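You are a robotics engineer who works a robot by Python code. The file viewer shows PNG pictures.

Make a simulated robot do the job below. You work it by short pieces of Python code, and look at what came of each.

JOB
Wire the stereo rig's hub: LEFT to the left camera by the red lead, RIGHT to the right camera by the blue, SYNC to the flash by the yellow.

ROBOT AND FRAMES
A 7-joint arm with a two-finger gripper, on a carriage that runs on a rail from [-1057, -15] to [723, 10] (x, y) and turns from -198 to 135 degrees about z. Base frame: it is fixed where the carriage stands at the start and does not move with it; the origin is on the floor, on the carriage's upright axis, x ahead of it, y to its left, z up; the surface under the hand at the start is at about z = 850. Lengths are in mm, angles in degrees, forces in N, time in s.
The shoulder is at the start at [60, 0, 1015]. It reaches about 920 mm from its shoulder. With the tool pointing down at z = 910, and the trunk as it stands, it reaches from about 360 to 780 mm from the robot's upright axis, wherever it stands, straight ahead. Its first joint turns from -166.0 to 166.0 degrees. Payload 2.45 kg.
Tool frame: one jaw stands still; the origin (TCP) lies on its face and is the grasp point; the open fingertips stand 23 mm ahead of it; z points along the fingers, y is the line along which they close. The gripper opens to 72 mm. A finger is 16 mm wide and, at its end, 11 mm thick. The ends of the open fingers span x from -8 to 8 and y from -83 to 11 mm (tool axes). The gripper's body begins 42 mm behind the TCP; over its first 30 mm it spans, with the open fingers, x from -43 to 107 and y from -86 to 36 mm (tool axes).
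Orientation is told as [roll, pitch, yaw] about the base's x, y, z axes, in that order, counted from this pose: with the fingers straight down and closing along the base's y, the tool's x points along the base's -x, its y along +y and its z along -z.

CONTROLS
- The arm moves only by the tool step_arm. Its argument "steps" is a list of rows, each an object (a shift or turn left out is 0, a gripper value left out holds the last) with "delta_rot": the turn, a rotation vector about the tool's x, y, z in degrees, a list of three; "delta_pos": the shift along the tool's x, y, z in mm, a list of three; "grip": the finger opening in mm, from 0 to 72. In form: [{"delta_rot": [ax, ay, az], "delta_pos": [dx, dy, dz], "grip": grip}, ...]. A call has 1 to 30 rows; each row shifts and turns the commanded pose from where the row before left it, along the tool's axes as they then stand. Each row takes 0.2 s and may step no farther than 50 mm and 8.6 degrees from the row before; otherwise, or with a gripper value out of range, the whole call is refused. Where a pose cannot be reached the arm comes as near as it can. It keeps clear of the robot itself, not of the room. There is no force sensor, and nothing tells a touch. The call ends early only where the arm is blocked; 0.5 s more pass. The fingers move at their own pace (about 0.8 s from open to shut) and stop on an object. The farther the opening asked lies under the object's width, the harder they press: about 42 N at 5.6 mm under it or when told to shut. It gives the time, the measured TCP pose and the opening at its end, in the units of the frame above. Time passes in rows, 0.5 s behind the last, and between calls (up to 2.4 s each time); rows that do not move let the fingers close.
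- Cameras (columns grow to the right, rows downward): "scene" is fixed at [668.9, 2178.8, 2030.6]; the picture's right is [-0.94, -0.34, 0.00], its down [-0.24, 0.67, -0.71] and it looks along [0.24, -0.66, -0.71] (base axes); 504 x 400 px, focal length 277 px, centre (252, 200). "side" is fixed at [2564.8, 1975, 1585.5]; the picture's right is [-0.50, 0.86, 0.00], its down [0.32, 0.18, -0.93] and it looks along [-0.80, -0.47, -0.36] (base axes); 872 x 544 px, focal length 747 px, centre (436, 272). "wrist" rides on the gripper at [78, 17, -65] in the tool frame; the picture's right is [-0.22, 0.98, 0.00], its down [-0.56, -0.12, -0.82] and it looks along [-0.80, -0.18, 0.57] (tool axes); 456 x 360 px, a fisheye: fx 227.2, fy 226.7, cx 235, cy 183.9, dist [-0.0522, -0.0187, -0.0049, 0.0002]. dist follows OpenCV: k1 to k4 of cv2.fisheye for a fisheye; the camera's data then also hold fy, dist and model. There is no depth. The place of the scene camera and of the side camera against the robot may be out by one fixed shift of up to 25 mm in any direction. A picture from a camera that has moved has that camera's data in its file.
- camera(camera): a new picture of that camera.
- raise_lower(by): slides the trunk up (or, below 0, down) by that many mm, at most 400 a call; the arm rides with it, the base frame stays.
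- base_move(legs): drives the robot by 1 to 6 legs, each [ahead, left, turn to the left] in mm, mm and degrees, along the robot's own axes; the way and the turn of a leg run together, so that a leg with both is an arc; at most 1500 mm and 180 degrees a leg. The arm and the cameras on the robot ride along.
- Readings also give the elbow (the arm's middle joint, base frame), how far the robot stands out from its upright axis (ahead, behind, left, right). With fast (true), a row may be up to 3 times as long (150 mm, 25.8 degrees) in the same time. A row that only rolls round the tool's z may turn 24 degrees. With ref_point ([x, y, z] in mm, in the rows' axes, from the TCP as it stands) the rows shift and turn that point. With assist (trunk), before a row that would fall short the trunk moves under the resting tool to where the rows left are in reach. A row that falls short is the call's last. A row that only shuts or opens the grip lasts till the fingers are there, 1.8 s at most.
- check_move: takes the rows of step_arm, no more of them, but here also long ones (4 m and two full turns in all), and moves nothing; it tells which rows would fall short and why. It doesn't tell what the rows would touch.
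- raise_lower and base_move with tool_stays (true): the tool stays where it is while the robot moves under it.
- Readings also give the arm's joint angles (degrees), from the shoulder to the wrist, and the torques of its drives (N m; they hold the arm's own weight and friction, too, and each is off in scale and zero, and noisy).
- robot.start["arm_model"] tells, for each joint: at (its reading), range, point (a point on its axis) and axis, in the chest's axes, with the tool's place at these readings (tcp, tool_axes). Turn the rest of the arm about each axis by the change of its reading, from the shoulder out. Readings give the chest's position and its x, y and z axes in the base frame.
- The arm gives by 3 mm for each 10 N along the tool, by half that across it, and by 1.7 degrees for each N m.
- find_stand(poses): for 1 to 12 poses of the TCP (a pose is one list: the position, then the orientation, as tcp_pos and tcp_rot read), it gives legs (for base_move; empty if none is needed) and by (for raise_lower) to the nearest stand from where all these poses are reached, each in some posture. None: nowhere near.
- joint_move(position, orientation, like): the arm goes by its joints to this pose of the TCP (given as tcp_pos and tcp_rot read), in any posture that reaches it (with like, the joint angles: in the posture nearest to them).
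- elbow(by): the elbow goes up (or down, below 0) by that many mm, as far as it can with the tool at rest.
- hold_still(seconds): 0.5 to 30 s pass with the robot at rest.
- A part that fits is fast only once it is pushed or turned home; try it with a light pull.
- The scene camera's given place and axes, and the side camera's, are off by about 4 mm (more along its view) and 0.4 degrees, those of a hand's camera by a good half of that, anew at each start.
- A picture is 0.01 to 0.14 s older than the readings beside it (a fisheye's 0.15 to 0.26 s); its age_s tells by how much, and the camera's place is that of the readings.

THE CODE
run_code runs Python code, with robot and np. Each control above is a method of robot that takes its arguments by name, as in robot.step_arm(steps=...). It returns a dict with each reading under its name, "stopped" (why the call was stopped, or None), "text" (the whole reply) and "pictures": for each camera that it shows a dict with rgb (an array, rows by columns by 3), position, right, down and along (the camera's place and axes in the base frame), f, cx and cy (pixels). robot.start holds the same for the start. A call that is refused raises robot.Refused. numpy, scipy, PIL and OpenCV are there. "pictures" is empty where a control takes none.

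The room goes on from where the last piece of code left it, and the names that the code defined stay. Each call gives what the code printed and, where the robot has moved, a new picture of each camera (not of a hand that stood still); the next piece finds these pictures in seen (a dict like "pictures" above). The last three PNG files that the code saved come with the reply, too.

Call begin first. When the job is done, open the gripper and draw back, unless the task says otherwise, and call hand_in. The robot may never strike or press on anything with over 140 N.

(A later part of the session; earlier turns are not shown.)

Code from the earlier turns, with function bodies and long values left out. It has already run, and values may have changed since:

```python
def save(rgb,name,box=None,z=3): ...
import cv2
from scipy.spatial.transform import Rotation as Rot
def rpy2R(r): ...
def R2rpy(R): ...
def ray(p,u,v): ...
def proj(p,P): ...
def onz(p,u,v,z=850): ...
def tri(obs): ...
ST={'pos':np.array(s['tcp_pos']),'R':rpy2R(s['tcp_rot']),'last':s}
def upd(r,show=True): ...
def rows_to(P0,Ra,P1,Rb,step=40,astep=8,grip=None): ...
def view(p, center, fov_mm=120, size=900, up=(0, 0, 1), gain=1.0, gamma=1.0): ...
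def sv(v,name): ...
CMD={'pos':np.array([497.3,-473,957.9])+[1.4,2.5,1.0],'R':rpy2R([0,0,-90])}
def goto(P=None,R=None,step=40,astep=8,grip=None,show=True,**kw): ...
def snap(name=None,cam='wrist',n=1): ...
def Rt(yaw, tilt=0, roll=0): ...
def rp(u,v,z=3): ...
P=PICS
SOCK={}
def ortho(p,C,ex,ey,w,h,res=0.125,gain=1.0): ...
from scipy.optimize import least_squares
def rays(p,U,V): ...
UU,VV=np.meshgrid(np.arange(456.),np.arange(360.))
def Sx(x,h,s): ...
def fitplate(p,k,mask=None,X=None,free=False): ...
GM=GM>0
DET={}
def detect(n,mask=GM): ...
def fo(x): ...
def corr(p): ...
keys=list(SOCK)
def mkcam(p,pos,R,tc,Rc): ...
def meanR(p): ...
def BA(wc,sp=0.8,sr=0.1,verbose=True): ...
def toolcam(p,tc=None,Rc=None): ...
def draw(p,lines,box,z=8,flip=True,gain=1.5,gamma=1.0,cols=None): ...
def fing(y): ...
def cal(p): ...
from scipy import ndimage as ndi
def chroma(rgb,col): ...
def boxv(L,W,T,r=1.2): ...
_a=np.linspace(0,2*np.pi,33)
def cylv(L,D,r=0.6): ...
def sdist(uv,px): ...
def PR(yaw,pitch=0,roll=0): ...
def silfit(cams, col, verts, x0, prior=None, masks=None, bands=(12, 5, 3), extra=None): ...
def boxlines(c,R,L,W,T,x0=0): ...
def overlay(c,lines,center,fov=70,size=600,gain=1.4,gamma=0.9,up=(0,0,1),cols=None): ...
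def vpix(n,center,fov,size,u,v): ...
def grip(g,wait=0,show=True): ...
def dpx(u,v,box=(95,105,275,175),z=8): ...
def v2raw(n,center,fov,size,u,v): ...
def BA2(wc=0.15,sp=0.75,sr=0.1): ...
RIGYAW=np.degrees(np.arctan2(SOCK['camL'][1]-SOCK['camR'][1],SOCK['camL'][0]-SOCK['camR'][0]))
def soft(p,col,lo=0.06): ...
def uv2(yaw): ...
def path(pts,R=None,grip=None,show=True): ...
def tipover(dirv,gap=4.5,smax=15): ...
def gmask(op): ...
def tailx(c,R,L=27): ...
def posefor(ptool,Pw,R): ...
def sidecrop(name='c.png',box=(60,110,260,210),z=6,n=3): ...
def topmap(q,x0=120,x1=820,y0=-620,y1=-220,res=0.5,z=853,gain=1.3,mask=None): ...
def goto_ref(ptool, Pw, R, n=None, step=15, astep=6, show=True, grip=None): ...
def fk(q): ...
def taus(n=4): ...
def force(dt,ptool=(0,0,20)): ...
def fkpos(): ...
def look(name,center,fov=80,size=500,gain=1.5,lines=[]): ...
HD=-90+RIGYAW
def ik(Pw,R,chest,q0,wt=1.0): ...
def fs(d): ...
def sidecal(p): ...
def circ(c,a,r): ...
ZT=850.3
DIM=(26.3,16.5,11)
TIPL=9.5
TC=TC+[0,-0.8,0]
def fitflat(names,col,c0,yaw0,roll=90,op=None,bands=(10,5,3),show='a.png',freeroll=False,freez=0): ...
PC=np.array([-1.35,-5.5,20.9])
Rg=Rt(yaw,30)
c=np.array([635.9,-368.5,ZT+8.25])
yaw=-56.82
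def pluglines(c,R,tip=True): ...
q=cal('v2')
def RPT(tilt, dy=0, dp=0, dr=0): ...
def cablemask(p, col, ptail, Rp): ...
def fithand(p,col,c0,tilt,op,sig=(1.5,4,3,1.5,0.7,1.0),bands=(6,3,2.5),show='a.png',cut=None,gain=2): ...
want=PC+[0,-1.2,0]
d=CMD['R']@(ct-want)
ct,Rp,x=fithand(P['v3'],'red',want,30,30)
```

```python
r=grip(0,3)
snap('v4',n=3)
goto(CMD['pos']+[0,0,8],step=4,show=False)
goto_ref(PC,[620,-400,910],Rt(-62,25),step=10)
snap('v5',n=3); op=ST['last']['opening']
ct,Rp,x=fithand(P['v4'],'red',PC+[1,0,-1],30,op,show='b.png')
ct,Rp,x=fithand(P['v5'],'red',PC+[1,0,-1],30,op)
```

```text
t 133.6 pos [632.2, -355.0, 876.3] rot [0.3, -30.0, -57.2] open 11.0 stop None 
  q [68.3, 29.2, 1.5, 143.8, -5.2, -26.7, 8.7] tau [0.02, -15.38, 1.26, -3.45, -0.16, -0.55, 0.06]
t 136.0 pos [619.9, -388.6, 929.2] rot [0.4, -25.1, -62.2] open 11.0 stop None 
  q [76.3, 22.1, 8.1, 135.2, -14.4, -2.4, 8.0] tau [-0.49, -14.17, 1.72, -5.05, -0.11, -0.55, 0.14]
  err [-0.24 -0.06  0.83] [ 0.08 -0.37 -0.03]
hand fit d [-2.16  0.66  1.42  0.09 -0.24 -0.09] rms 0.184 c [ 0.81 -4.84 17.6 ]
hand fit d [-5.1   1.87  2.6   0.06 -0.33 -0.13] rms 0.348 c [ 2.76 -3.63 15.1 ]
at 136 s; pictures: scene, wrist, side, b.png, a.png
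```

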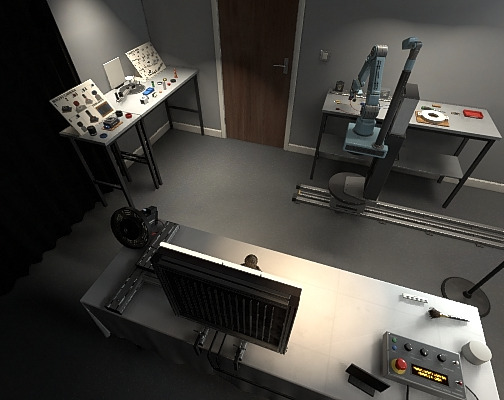

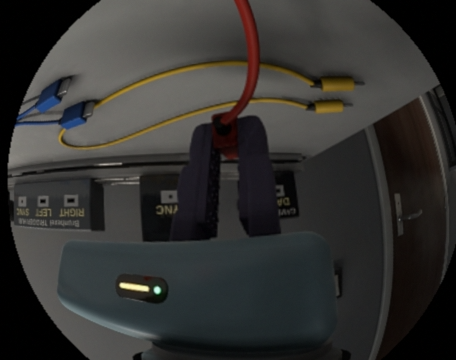

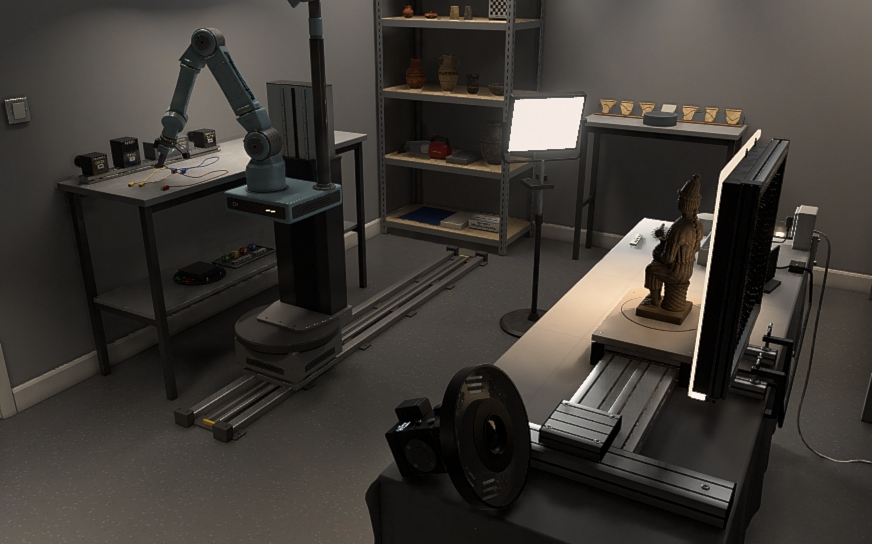

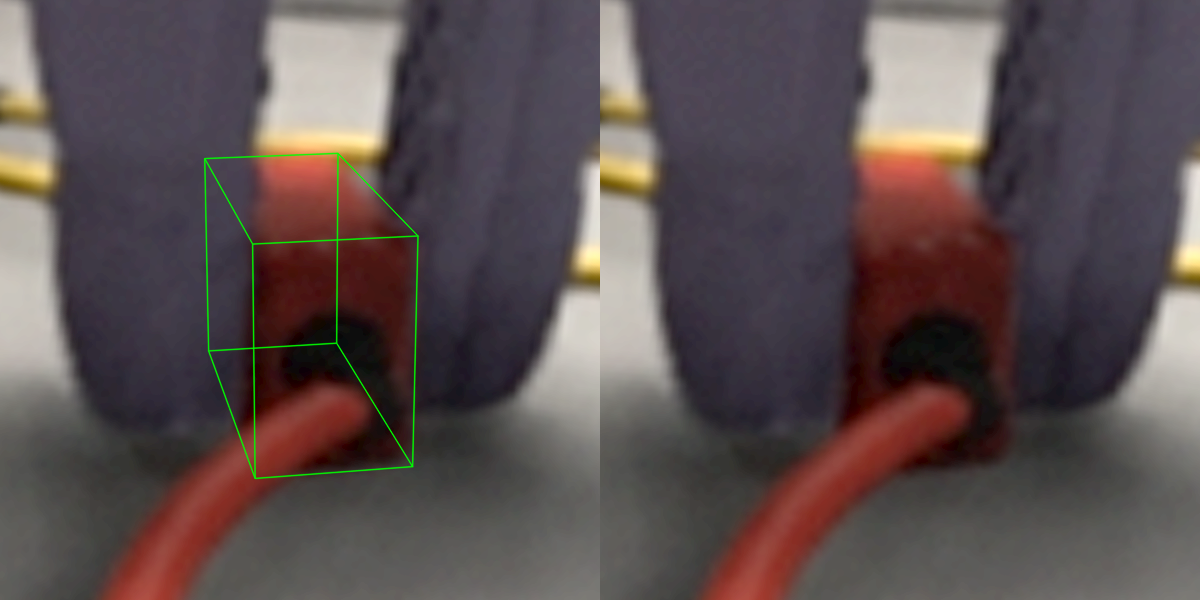

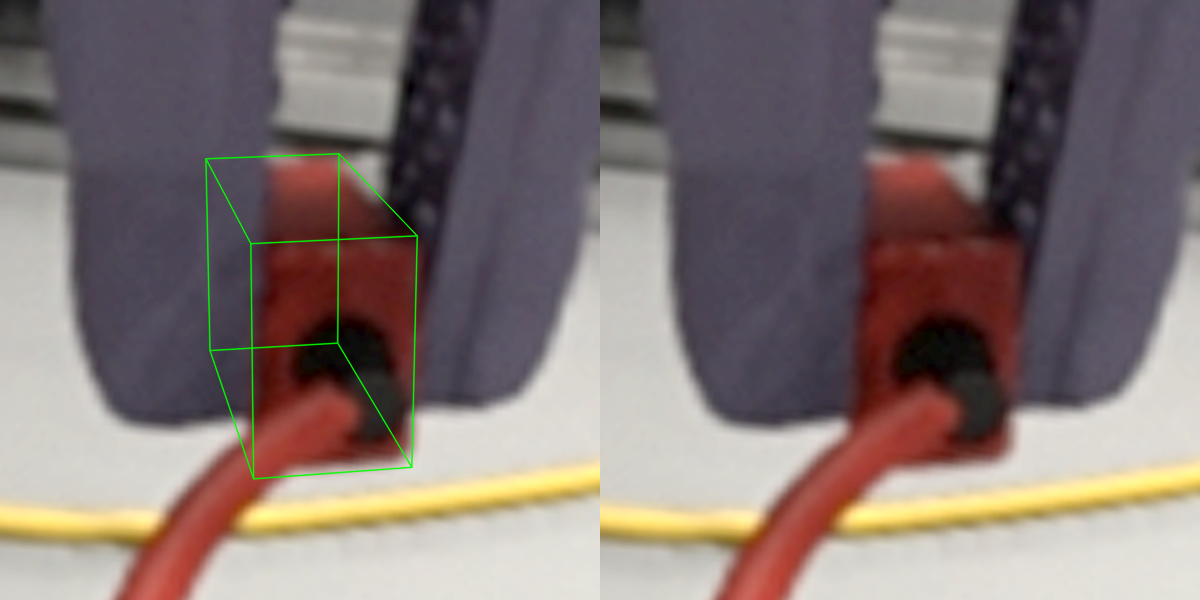

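```python
goto_ref(PC,[590,-440,950],Rt(-80,3),step=12,show=False)
goto_ref(PC,[500,-490,975],Rt(HD,10,-35),step=12)
Rh=Rt(HD,30,-88)
goto_ref(PC,[400,-535,975],Rh,step=12)
snap('v6',n=3); sidecrop('c.png',(90,60,290,210),6)
sv(view(cal('v6'),[400,-560,940],220,900,gain=1.5),'a.png')
```

```text
t 139.7 pos [516.9, -485.0, 988.9] rot [-35.1, -8.1, -83.7] open 11.0 stop None 
  q [61.3, 30.6, -13.2, 107.1, -55.4, 58.5, 25.7] tau [-1.19, -18.6, -0.03, -7.02, -0.72, 0.15, 0.07]
  err [ 0.79 -0.16  0.39] [ 0.11 -0.3  -0.15]
t 142.2 pos [416.7, -524.5, 968.5] rot [-88.0, -0.9, -59.1] open 11.0 stop None 
  q [45.7, 53.9, -40.6, 117.2, -112.2, 63.4, 62.4] tau [-0.38, -20.86, -4.79, -3.5, -0.23, 0.91, 0.1]
  err [-0.76 -1.34 -1.61] [ 0.22 -0.18  0.2 ]
at 142 s; pictures: scene, wrist, side, c.png, a.png
```

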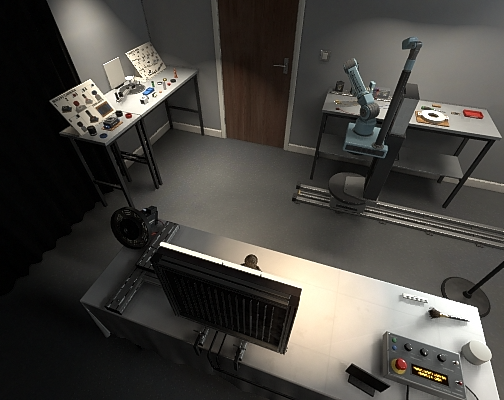

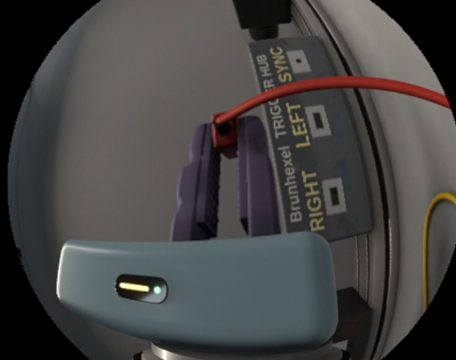

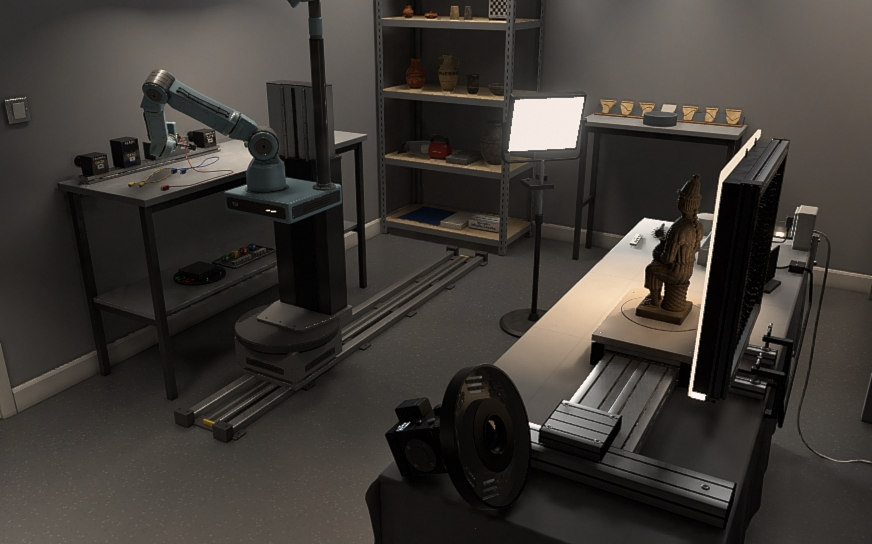

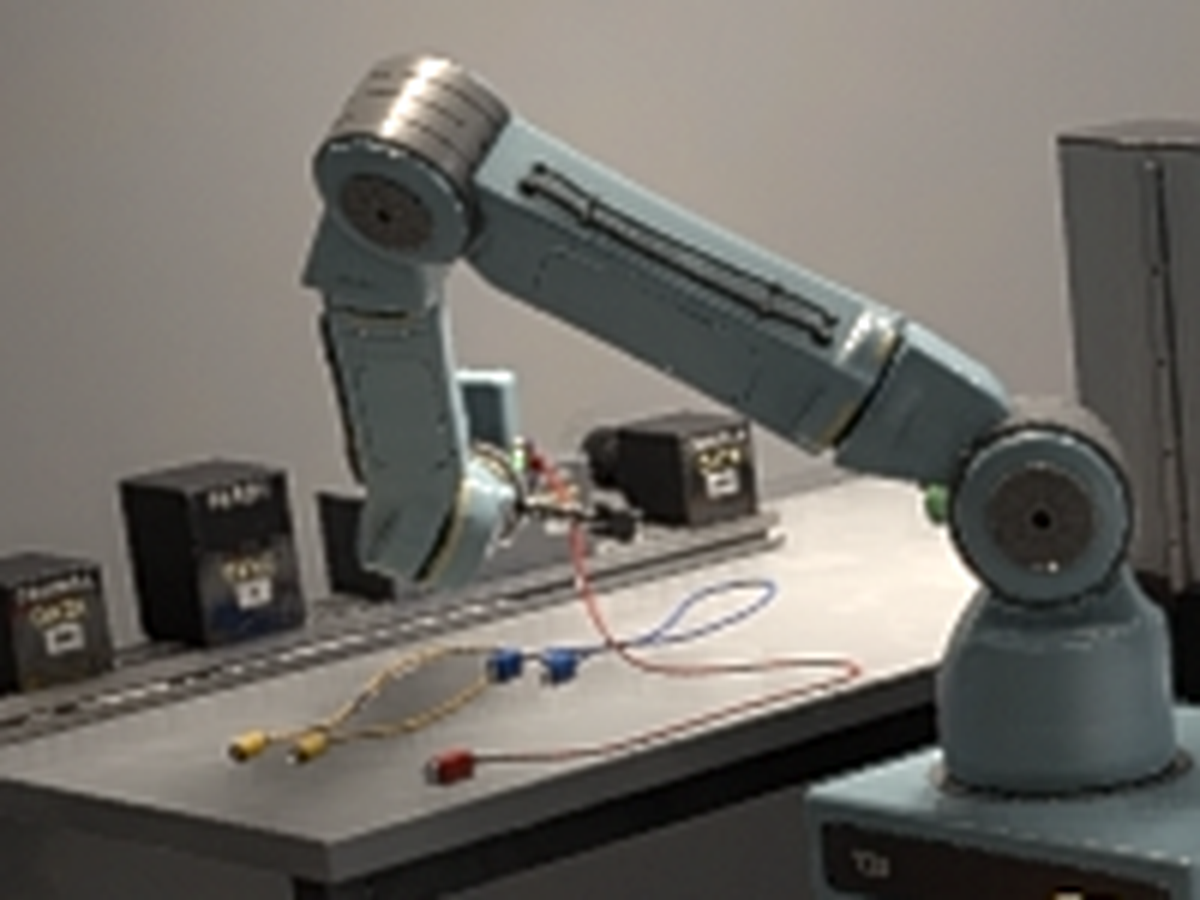

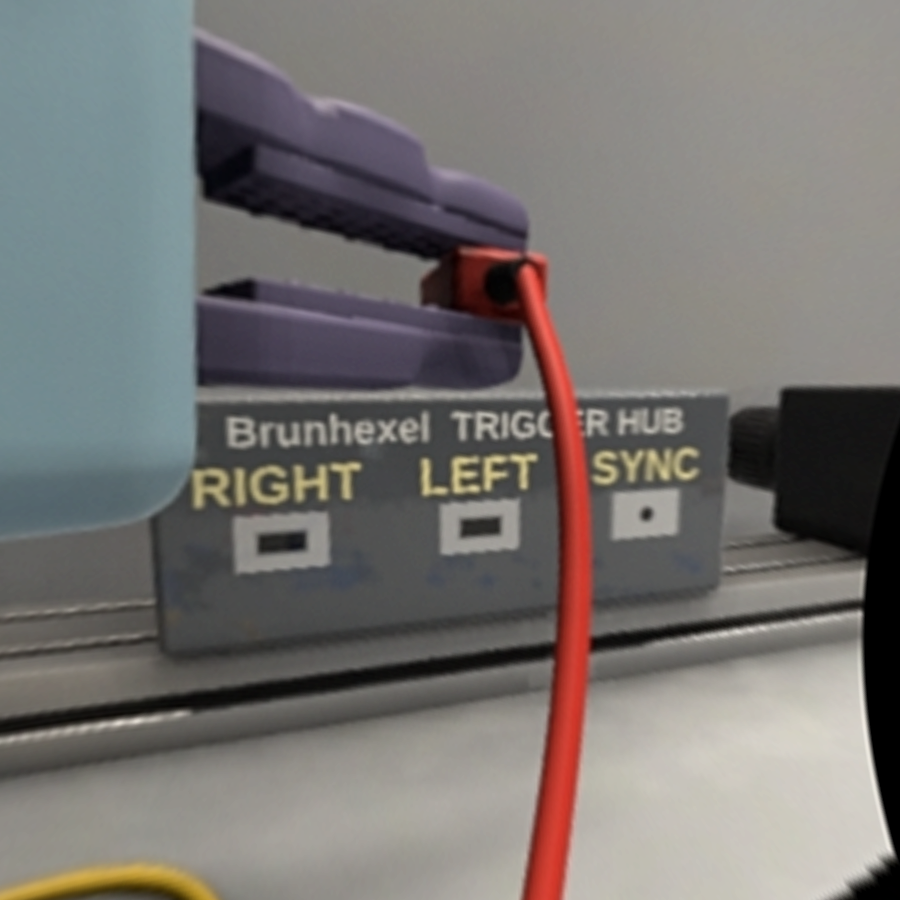

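```python
def rearview(p,c,R,gain=1.8,gamma=0.75,res=0.05,w=36,h=26):
    q=toolcam(p); C=c-R[:,0]*DIM[0]/2
    im=ortho(q,C,-R[:,1],-R[:,2],w,h,res); im=np.clip(255*(im/255.*gain)**gamma,0,255).astype(np.uint8)
    raw=im.copy(); H,W=im.shape[:2]
    def topx(X):
        d=X-q['position']; t=((C-q['position'])@R[:,0])/(d@R[:,0]); Q=q['position']+d*t-C
        return [(W-1)/2-Q@R[:,1]/res,(H-1)/2-Q@R[:,2]/res]
    for L in boxlines(c,R,*DIM)+[[C+3.5*(np.cos(t)*R[:,1]+np.sin(t)*R[:,2]) for t in _a]]:
        cv2.polylines(im,[np.round(np.array([topx(X) for X in L])*16).astype(np.int32)],False,(0,255,0),1,cv2.LINE_AA,4)
    return np.hstack([im,raw])
p=snap('v7',n=6)
RP=RPT(30); print(RP)
sv(rearview(p,PC,RP),'a.png')
# templates
EXr=np.array([np.cos(np.radians(RIGYAW)),np.sin(np.radians(RIGYAW)),0]); NR=np.array([-EXr[1],EXr[0],0]); EZ=np.array([0,0,1.])
def lum(rgb): return rgb[...,0]*0.3+rgb[...,1]*0.5+rgb[...,2]*0.2
def aligned(n,k):
    q=cal(n); d=ray(q,*DET[n,k]['uv']); X=q['position']+d*((SOCK[k]-q['position'])@NR)/(d@NR)
    q['position']=q['position']+(SOCK[k]-X); return q
def platemask(p,op=72): return gmask(op)
TPL={}; TRES=0.25
def mktpl(k,ns,w=60,z0=-14,z1=36):
    acc=0;wt=0
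    for n in ns:
        q=aligned(n,k); C=SOCK[k]+EZ*(z0+z1)/2
        im=lum(ortho(q,C,-EXr,-EZ,w,z1-z0,TRES).astype(float))
        qm=dict(q); qm['rgb']=(ndi.binary_dilation(GM,iterations=2)*255).astype(np.uint8)
        ok=ortho(qm,C,-EXr,-EZ,w,z1-z0,TRES)<10
        im/=np.percentile(im[ok],97)
        ww=ok/np.prod(DET[n,k]['mmpp'])**2; acc=acc+im*ww; wt=wt+ww
    TPL[k]=dict(im=acc/np.maximum(wt,1e-6),ok=wt>0,w=w,z0=z0,z1=z1)
for k in keys:
    ns=[n for (n,kk) in DET if kk==k and max(DET[n,kk]['mmpp'])<1.4 and 'cpos' in P[n]]
    mktpl(k,ns); print(k,ns)
sv(np.vstack([np.hstack([np.clip(TPL[k]['im']*220,0,255).astype(np.uint8) for k in kk]) for kk in(keys[:3],keys[3:])]).repeat(2,0).repeat(2,1),'b.png')
```

```text
[[-0.87 -0.5  -0.  ]
 [ 0.    0.   -1.  ]
 [ 0.5  -0.87 -0.  ]]
camL ['w5', 's0', 's1']
flash ['s1', 's3']
RIGHT ['s2', 's3', 's5', 'h0', 'h1', 'h2', 'h4', 'h6']
LEFT ['s3', 's4', 's6', 'h0', 'h3', 'h5']
SYNC ['s4', 's5', 's6', 's7', 'h1', 'h2', 'h5', 'h6']
camR ['s6', 's7']
at 142 s; pictures: a.png, b.png
```

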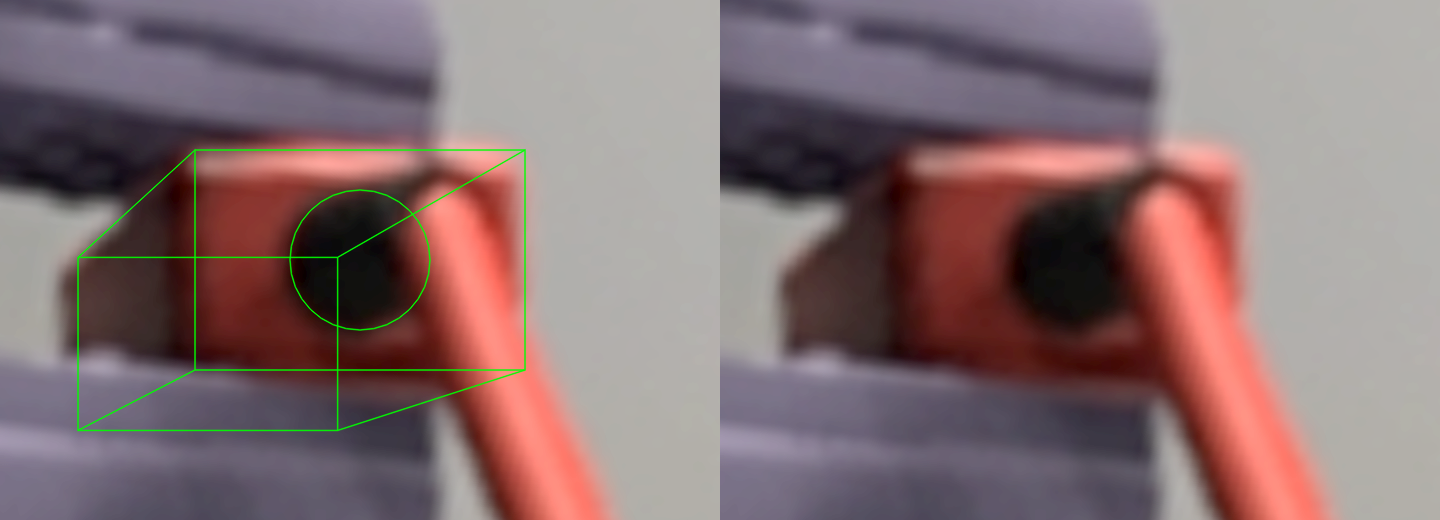

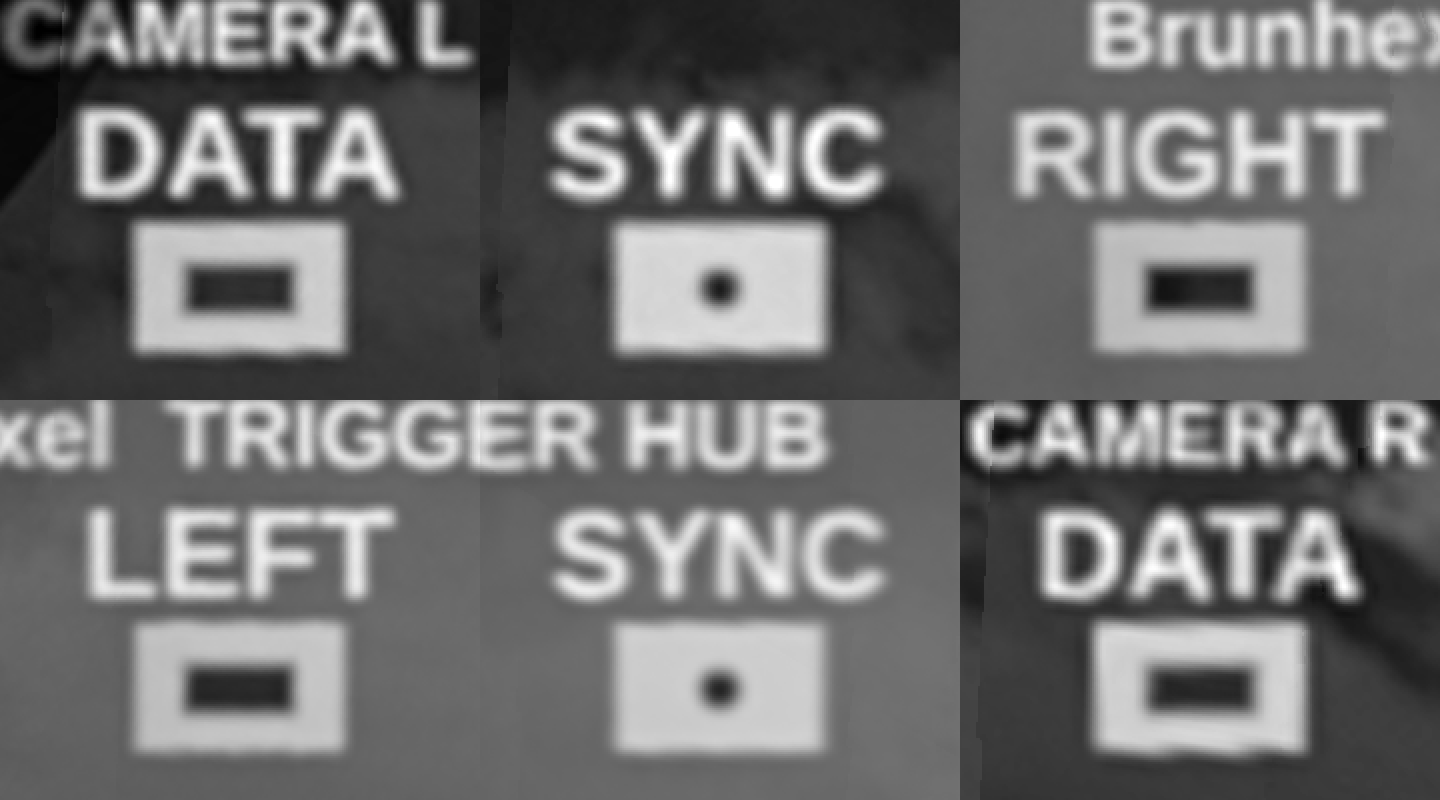

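```python
def occl(p,op,held=None):
    m=gmask(op).copy(); m[228:,:]=True
    rgb=p['rgb'].astype(float); r,g,b=rgb[...,0],rgb[...,1],rgb[...,2]; mx=rgb.max(2)+10
    col=((r-g)/mx>0.25)|((b-r)/mx>0.42)&(b>45)|(((np.minimum(r,g)-b)/mx>0.52)&(r>45))
    m|=ndi.binary_dilation(col,iterations=2)
    if held is not None:
        mm=np.zeros((360,456),np.uint8); cv2.fillConvexPoly(mm,cv2.convexHull(np.round(proj(toolcam(p),held)).astype(np.int32)),1); m|=ndi.binary_dilation(mm>0,iterations=2)
    m|=ndi.binary_dilation(ndi.uniform_filter(rgb.max(2),3)<4,iterations=2)
    return ndi.binary_dilation(m,iterations=1)
def locate(p,ks,held=None,op=None,d0=None,sy=1.0,show=None,search=0):
    q=cal(p); op=ST['last']['opening'] if op is None else op
    mk=occl(p,op,held).astype(np.float32); L=lum(p['rgb'].astype(np.float32)).astype(np.float32)
    data=[]
    for k in ks:
        T=TPL[k]; H,W=T['im'].shape
        uu,vv=np.meshgrid((np.arange(W)-(W-1)/2)*TRES,(np.arange(H)-(H-1)/2)*TRES)
        X=SOCK[k]+EZ*(T['z0']+T['z1'])/2-uu[...,None]*EXr-vv[...,None]*EZ
        ok=T['ok']&(abs(uu)<(29 if k in('RIGHT','LEFT','SYNC') else 24))
        data.append((X[1::3,1::3][ok[1::3,1::3]],T['im'][1::3,1::3][ok[1::3,1::3]]))
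    def samp(I,X,d,order=1,cval=0):
        uv=proj(q,X-d); return ndi.map_coordinates(I,[uv[:,1],uv[:,0]],order=order,cval=cval)
    d=np.zeros(3) if d0 is None else np.array(d0,float); dp=d.copy()
    def resid(d,sel,I):
        out=[]
        for (X,t),s_ in zip(data,sel):
            if s_.sum()<150: continue
            v=samp(I,X[s_],d); M=np.stack([t[s_],np.ones(s_.sum()),X[s_,0]-X[0,0],X[s_,2]-X[0,2]],1); co=np.linalg.lstsq(M,v,rcond=None)[0]
            out.append((M@co-v)/(np.std(v)+2))
        return np.concatenate(out)
    if search:
        best=None
        for a in np.arange(-search,search+.1,1.5):
            for b in np.arange(-4.5,4.6,1.5):
                dd=dp+[a,0,b]; sel=[samp(mk,X,dd,cval=1)<0.1 for X,t in data]
                try: sc=np.mean(resid(dd,sel,L)**2)
                except ValueError: continue
                if best is None or sc<best[0]: best=(sc,dd)
        d=best[1]
    for sg in(1.5,0.5,0.3):
        I=ndi.gaussian_filter(L,sg); sel=[samp(mk,X,d,cval=1)<0.1 for X,t in data]
        o=least_squares(lambda x:np.concatenate([resid(x+50,sel,I) if False else resid(x,sel,I),[(x[1]-dp[1])/sy]]),d,loss='soft_l1',f_scale=0.5,diff_step=None,jac=lambda x:np.stack([(np.concatenate([resid(x+e,sel,I),[(x[1]+e[1]-dp[1])/sy]])-np.concatenate([resid(x-e,sel,I),[(x[1]-e[1]-dp[1])/sy]]))/0.4 for e in np.eye(3)*0.2],1)); d=o.x
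    q['position']=q['position']+d; q['tp']=q['tp']+d; q['d']=d; q['rms']=np.sqrt(np.mean(o.fun**2)); q['n']=[int(s_.sum()) for s_ in sel]
    return q
def sockrel(q,k,ptip):
    X=q['tp']+q['tR']@ptip-SOCK[k]; return np.array([X@EXr,X@NR,X[2]])
def sockshow(q,k,lines=[],fov=70,size=600,gain=1.6):
    C=SOCK[k]; rect=lambda a,b:[C+EXr*a*s1+EZ*b*s2 for s1,s2 in((-1,-1),(1,-1),(1,1),(-1,1),(-1,-1))]
    return overlay(q,[rect(13.4,8.3),rect(6.8,3.0)]+lines,C,fov,size,gain=gain,gamma=0.8,cols=[(0,255,255)]*2+[(0,255,0)]*len(lines))
PCH=PC+0.4*RP[:,1]; PTIP=PCH+RP[:,0]*(DIM[0]/2+TIPL); HELD=boxv(*DIM)@RP.T+PCH
HUB=['RIGHT','LEFT','SYNC']
q=locate(P['v7'],HUB,HELD,sy=5); print(q['d'],q['rms'],q['n'],sockrel(q,'LEFT',PTIP))
tgt=SOCK['LEFT']+NR*14
goto_ref(PTIP,tgt+[0,0,25],Rh,step=10); T0=taus(3)
for dz in(12,6,0):
    goto_ref(PTIP,tgt+[0,0,dz],Rh,step=4,show=False); print(force(taus(2)-T0,(0,0,-180)),ST['pos']-CMD['pos'])
snap('v8',n=3); q=locate(P['v8'],HUB,HELD,sy=5); print(q['d'],q['rms'],q['n'],sockrel(q,'LEFT',PTIP))
def heldlines(q): return pluglines(q['tp']+q['tR']@PCH,q['tR']@RP)
sv(np.hstack([sockshow(q,'LEFT',heldlines(q)),sockshow(q,'LEFT',fov=170)]),'a.png'); sidecrop('c.png',(110,110,230,190),10);
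```

```text
[0.36 1.09 0.68] 0.2814340804548229 [4503, 4656, 4257] [19.54 35.57 61.97]
t 143.5 pos [397.8, -544.7, 931.8] rot [-87.9, -0.8, -59.1] open 11.0 stop None 
  q [50.0, 59.7, -39.0, 112.9, -113.2, 62.3, 65.8] tau [-0.08, -21.95, -5.22, -3.41, -0.34, 0.86, 0.09]
  err [-0.73  0.33 -0.41] [ 0.36 -0.21  0.2 ]
[-0.06  0.06  1.01] [ 0.77 -0.37  0.39]
[ 0.53 -0.5  -0.64] [-0.13  0.43 -1.31]
[ 0.43 -2.    0.16] [-0.23  0.13 -0.51]
[0.9  1.43 1.15] 0.14406801140816872 [269, 311, 4871] [ 0.46 15.69 -0.27]
at 149 s; pictures: scene, wrist, side, a.png, c.png
```

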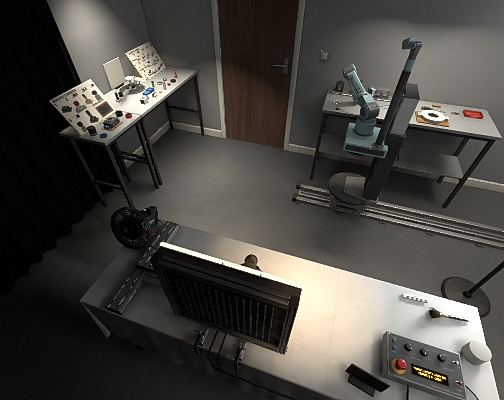

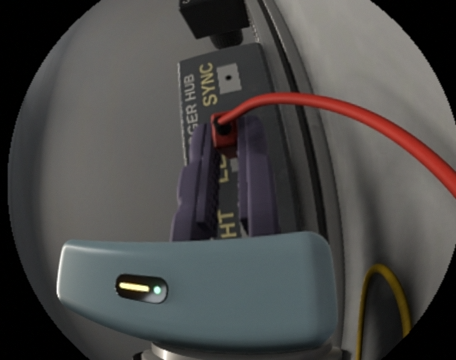

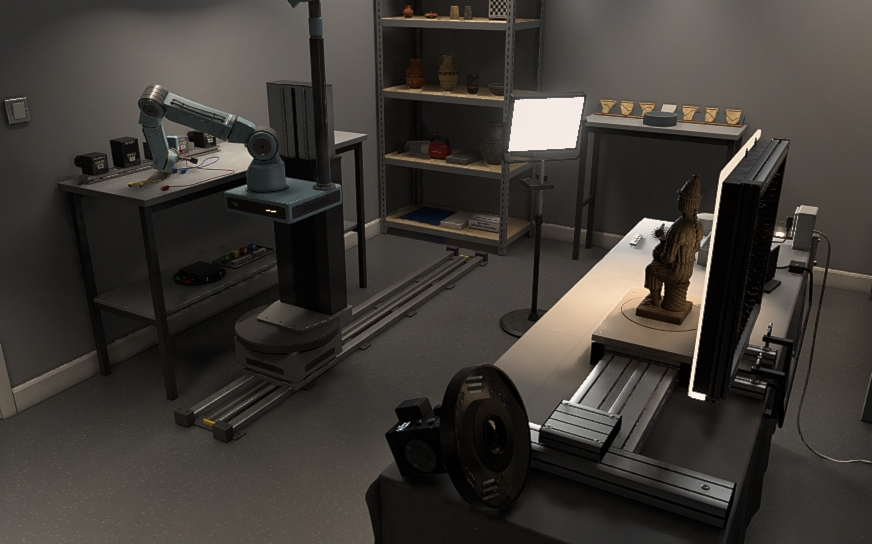

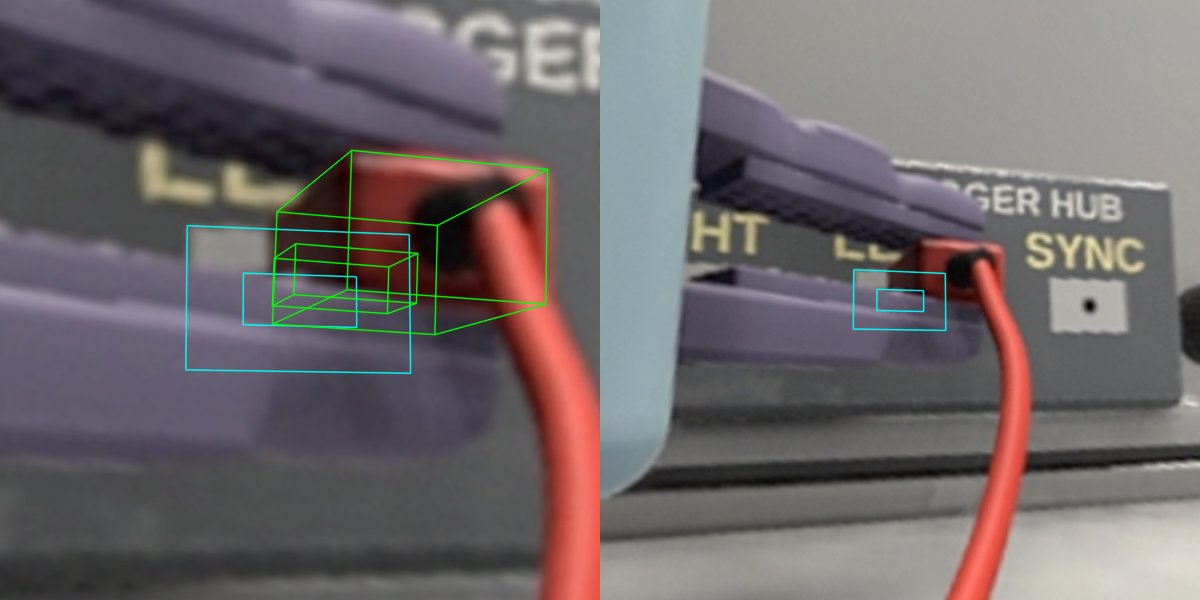

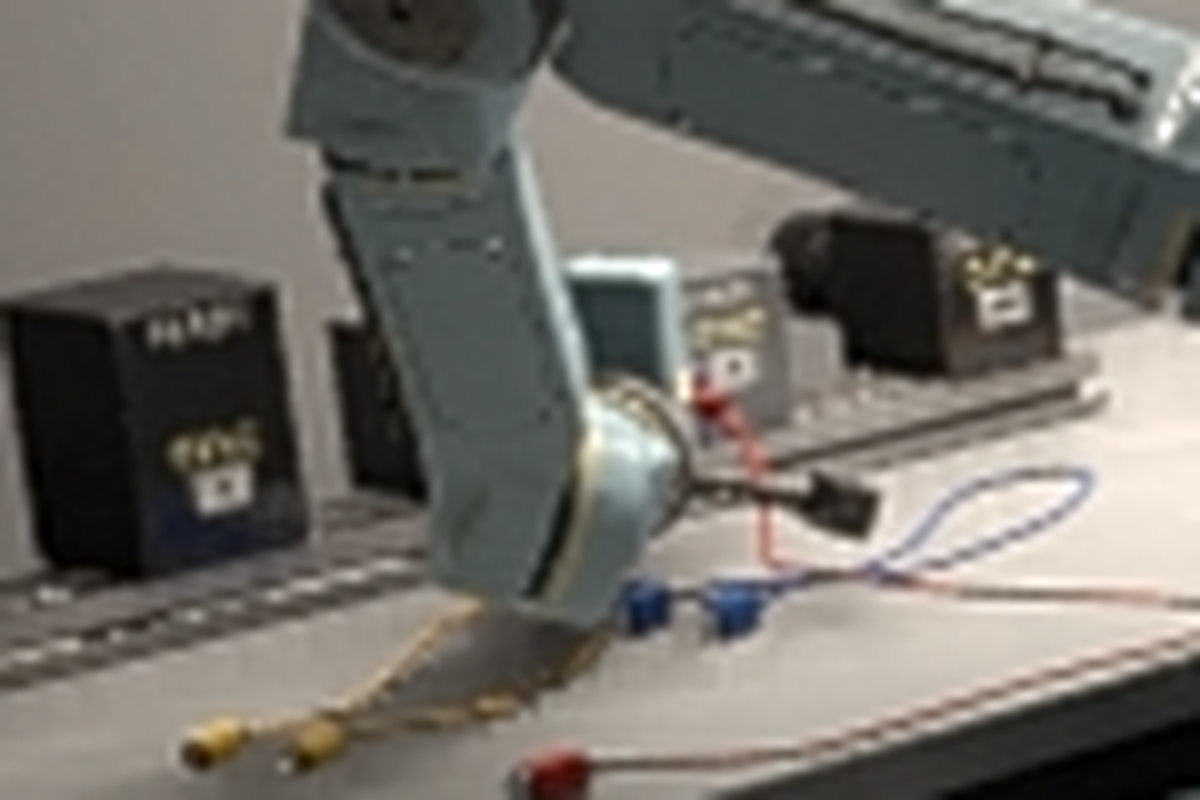

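```python
def gmask2(op):
    m=np.zeros((360,456),np.uint8); q=toolcam(P['g0'])
    for y0,y1 in((1.2,11),(-op-11,-op-0.3)):
        V=np.array([[x,y,z] for x in(-8,8) for y in(y0,y1) for z in(-40,-20,0,10,22)])
        cv2.fillConvexPoly(m,cv2.convexHull(np.round(proj(q,V)).astype(np.int32)),1)
    return m>0
def occl(p,op,held=None):
    big=ndi.binary_dilation(gmask(op),iterations=8); m=gmask2(op); m[232:,:]=True
    rgb=ndi.gaussian_filter(p['rgb'].astype(float),(0.6,0.6,0)); r,g,b=rgb[...,0],rgb[...,1],rgb[...,2]; mx=rgb.max(2)+10
    m|=big&((b-g)/mx>0.07)&((r-g)/mx>-0.02)
    m|=((r-g)/mx>0.2)|(((b-r)/mx>0.38)&(b>40))|(((np.minimum(r,g)-b)/mx>0.5)&(r>45))
    if held is not None:
        mm=np.zeros((360,456),np.uint8); cv2.fillConvexPoly(mm,cv2.convexHull(np.round(proj(toolcam(p),held)).astype(np.int32)),1); m|=mm>0
    m|=ndi.binary_dilation(ndi.uniform_filter(rgb.max(2),3)<4,iterations=2)
    return ndi.binary_dilation(m,iterations=2)
q=locate(P['v8'],HUB,HELD,sy=5); print(q['d'],q['rms'],q['n'],sockrel(q,'LEFT',PTIP))
e=sockrel(q,'LEFT',PTIP)
def relmove(dx,dn,dz,step=3,show=False): return goto(CMD['pos']+EXr*dx+NR*dn+EZ*dz,step=step,show=show)
relmove(-e[0],5-e[1],-e[2])
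snap('v9',n=4); q=locate(P['v9'],HUB,HELD,sy=5); print(q['d'],q['rms'],q['n'],sockrel(q,'LEFT',PTIP))
im=P['v9']['rgb'].copy(); im[occl(P['v9'],11,HELD)]//=3; save(im,'b.png',(150,20,330,260),4)
sv(np.hstack([sockshow(q,'LEFT',heldlines(q)),sockshow(q,'LEFT',fov=170)]),'a.png')
```

```text
[0.91 1.43 1.14] 0.14466523124972322 [349, 404, 4895] [ 0.47 15.69 -0.27]
[0.38 3.1  0.28] 0.1430781095871567 [303, 585, 5177] [ 0.37  6.22 -0.41]
at 150 s; pictures: scene, wrist, side, b.png, a.png
```

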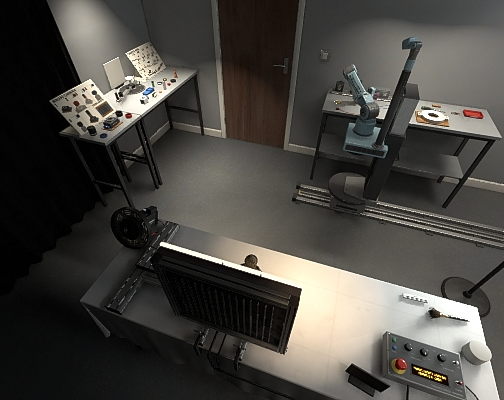

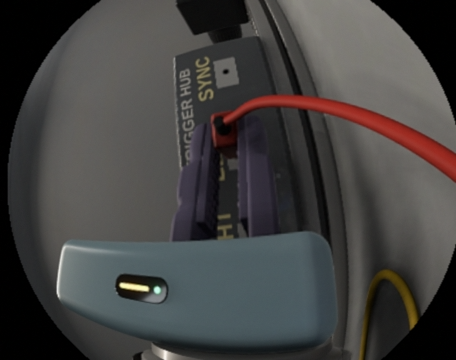

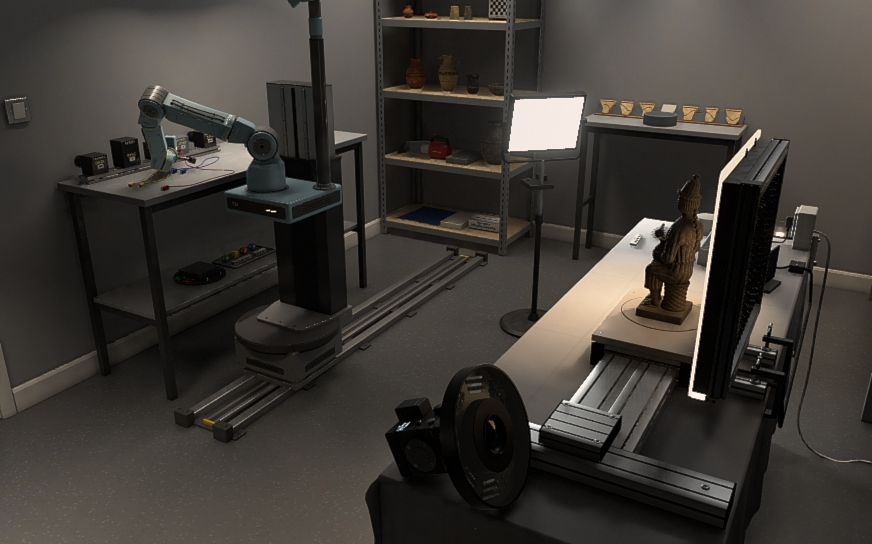

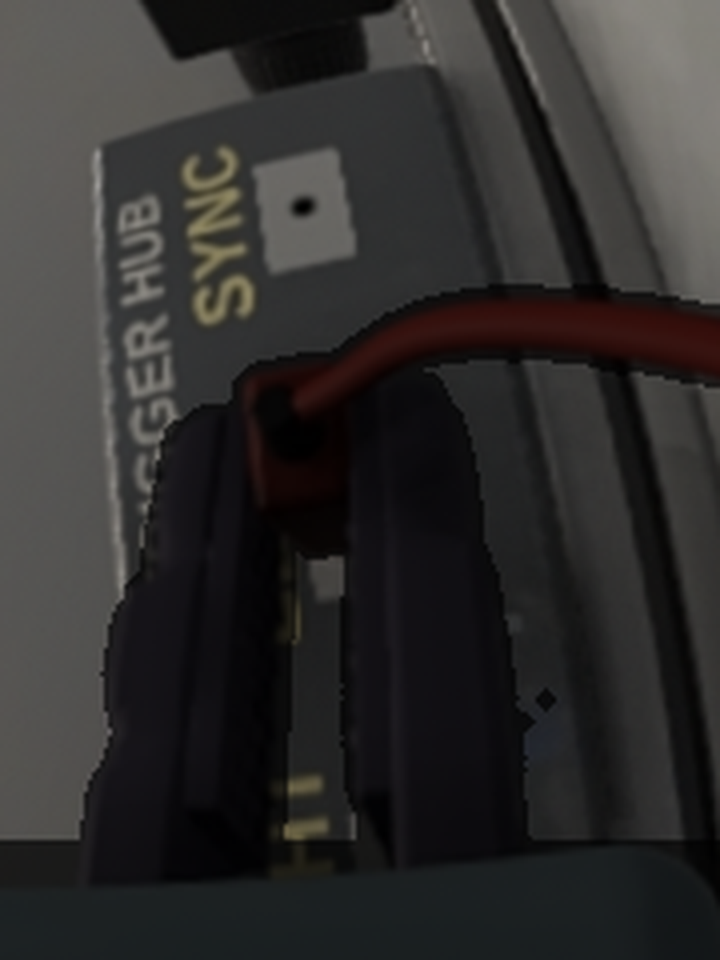

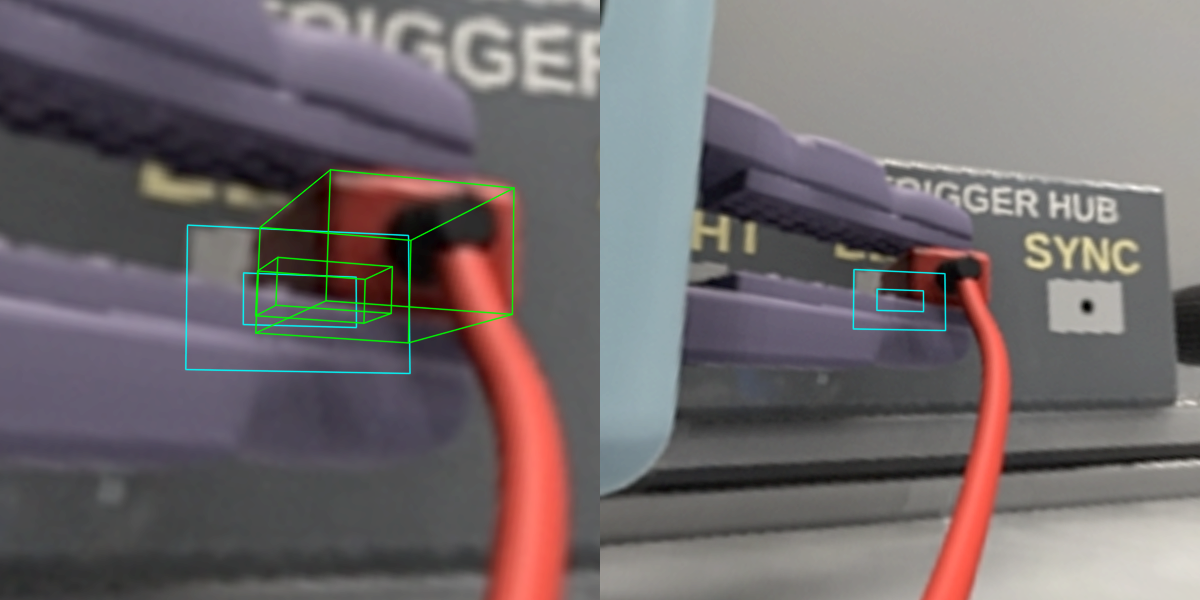

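```python
def status(k,ks,T0,n=2,name=None):
    F=force(taus(n)-T0,PTIP); p=snap(name,n=2); q=locate(p,ks,HELD,sy=3); e=sockrel(q,k,PTIP)
    X=CMD['pos']+CMD['R']@PTIP-SOCK[k]; cm=np.array([X@EXr,X@NR,X[2]])
    print('cmd',cm,'vis',e,'F',np.array([F@EXr,F@NR,F[2]]),'rms %.2f'%q['rms'])
    return e,np.array([F@EXr,F@NR,F[2]]),q
relmove(-0.5,-2,0.4); T0=taus(5)
e,F,q=status('LEFT',HUB,T0)
for i in range(8):
    relmove(0,-1.5,0); e,F,q=status('LEFT',HUB,T0)
    if F[1]>8: break
sv(np.hstack([sockshow(q,'LEFT',heldlines(q)),sockshow(q,'LEFT',fov=120)]),'a.png')
```

```text
cmd [-0.97  1.31  0.67] vis [-0.33  2.59 -0.02] F [-0.09  0.06 -0.13] rms 0.15
cmd [-0.97 -0.19  0.67] vis [-0.31  1.27  0.18] F [-0.2   0.09  0.36] rms 0.15
cmd [-0.97 -1.69  0.67] vis [-0.04  0.55  0.2 ] F [ 0.04  1.46 -0.2 ] rms 0.15
cmd [-0.97 -3.19  0.67] vis [-0.28 -0.84  0.22] F [-0.25  2.84 -0.57] rms 0.15
cmd [-0.97 -4.69  0.67] vis [-0.37 -1.51  0.18] F [-0.03  4.64 -0.74] rms 0.15
cmd [-0.97 -6.19  0.67] vis [-0.37 -2.24  0.2 ] F [ 0.88  7.51 -0.27] rms 0.15
cmd [-0.97 -7.69  0.67] vis [-0.41 -3.01  0.19] F [ 0.48  9.68 -0.65] rms 0.16
at 159 s; pictures: scene, wrist, side, a.png
```

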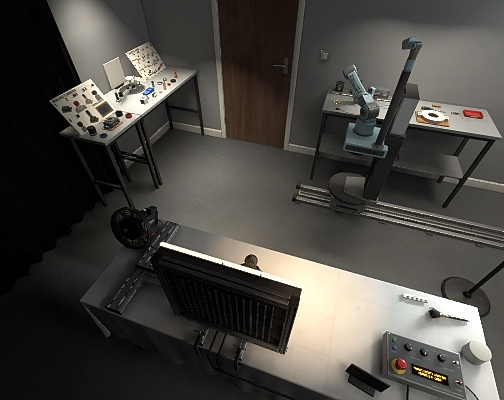

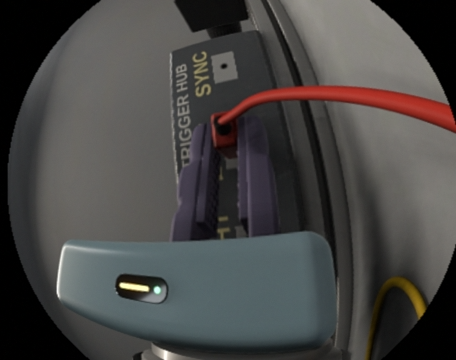

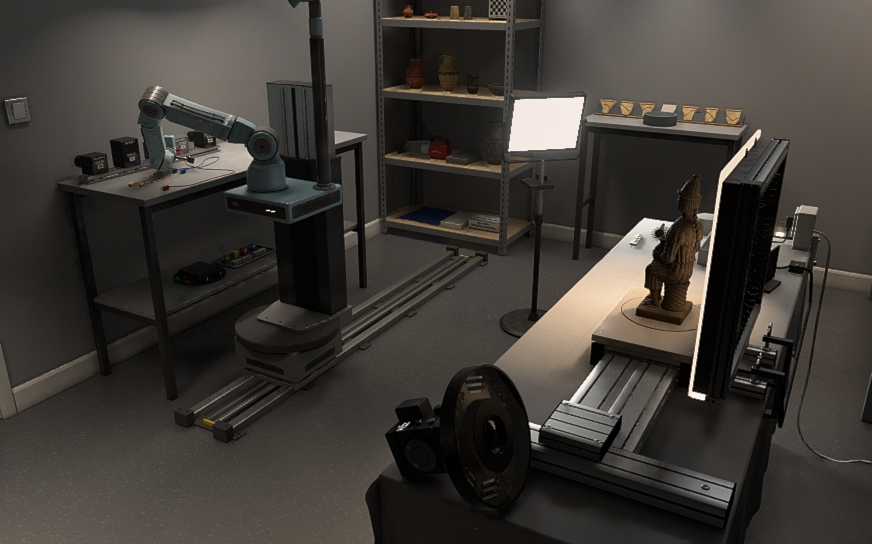

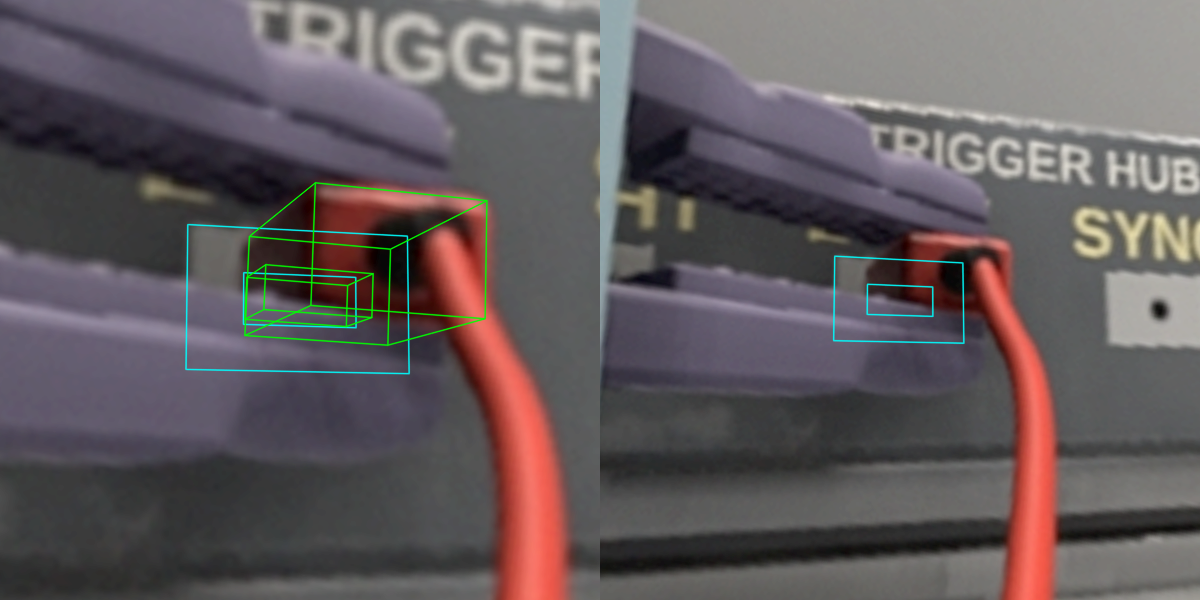

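```python
p=snap('v10',n=4)
a=rearview(P['v9'],PCH,RP); b=rearview(p,PCH,RP)
sv(np.vstack([a,b]),'a.png'); print(ST['last']['opening'],Rot.from_matrix(ST['R']@CMD['R'].T).as_rotvec(degrees=True))
```

```text
11.0 [ 0.27 -0.27 -0.3 ]
at 159 s; pictures: a.png
```

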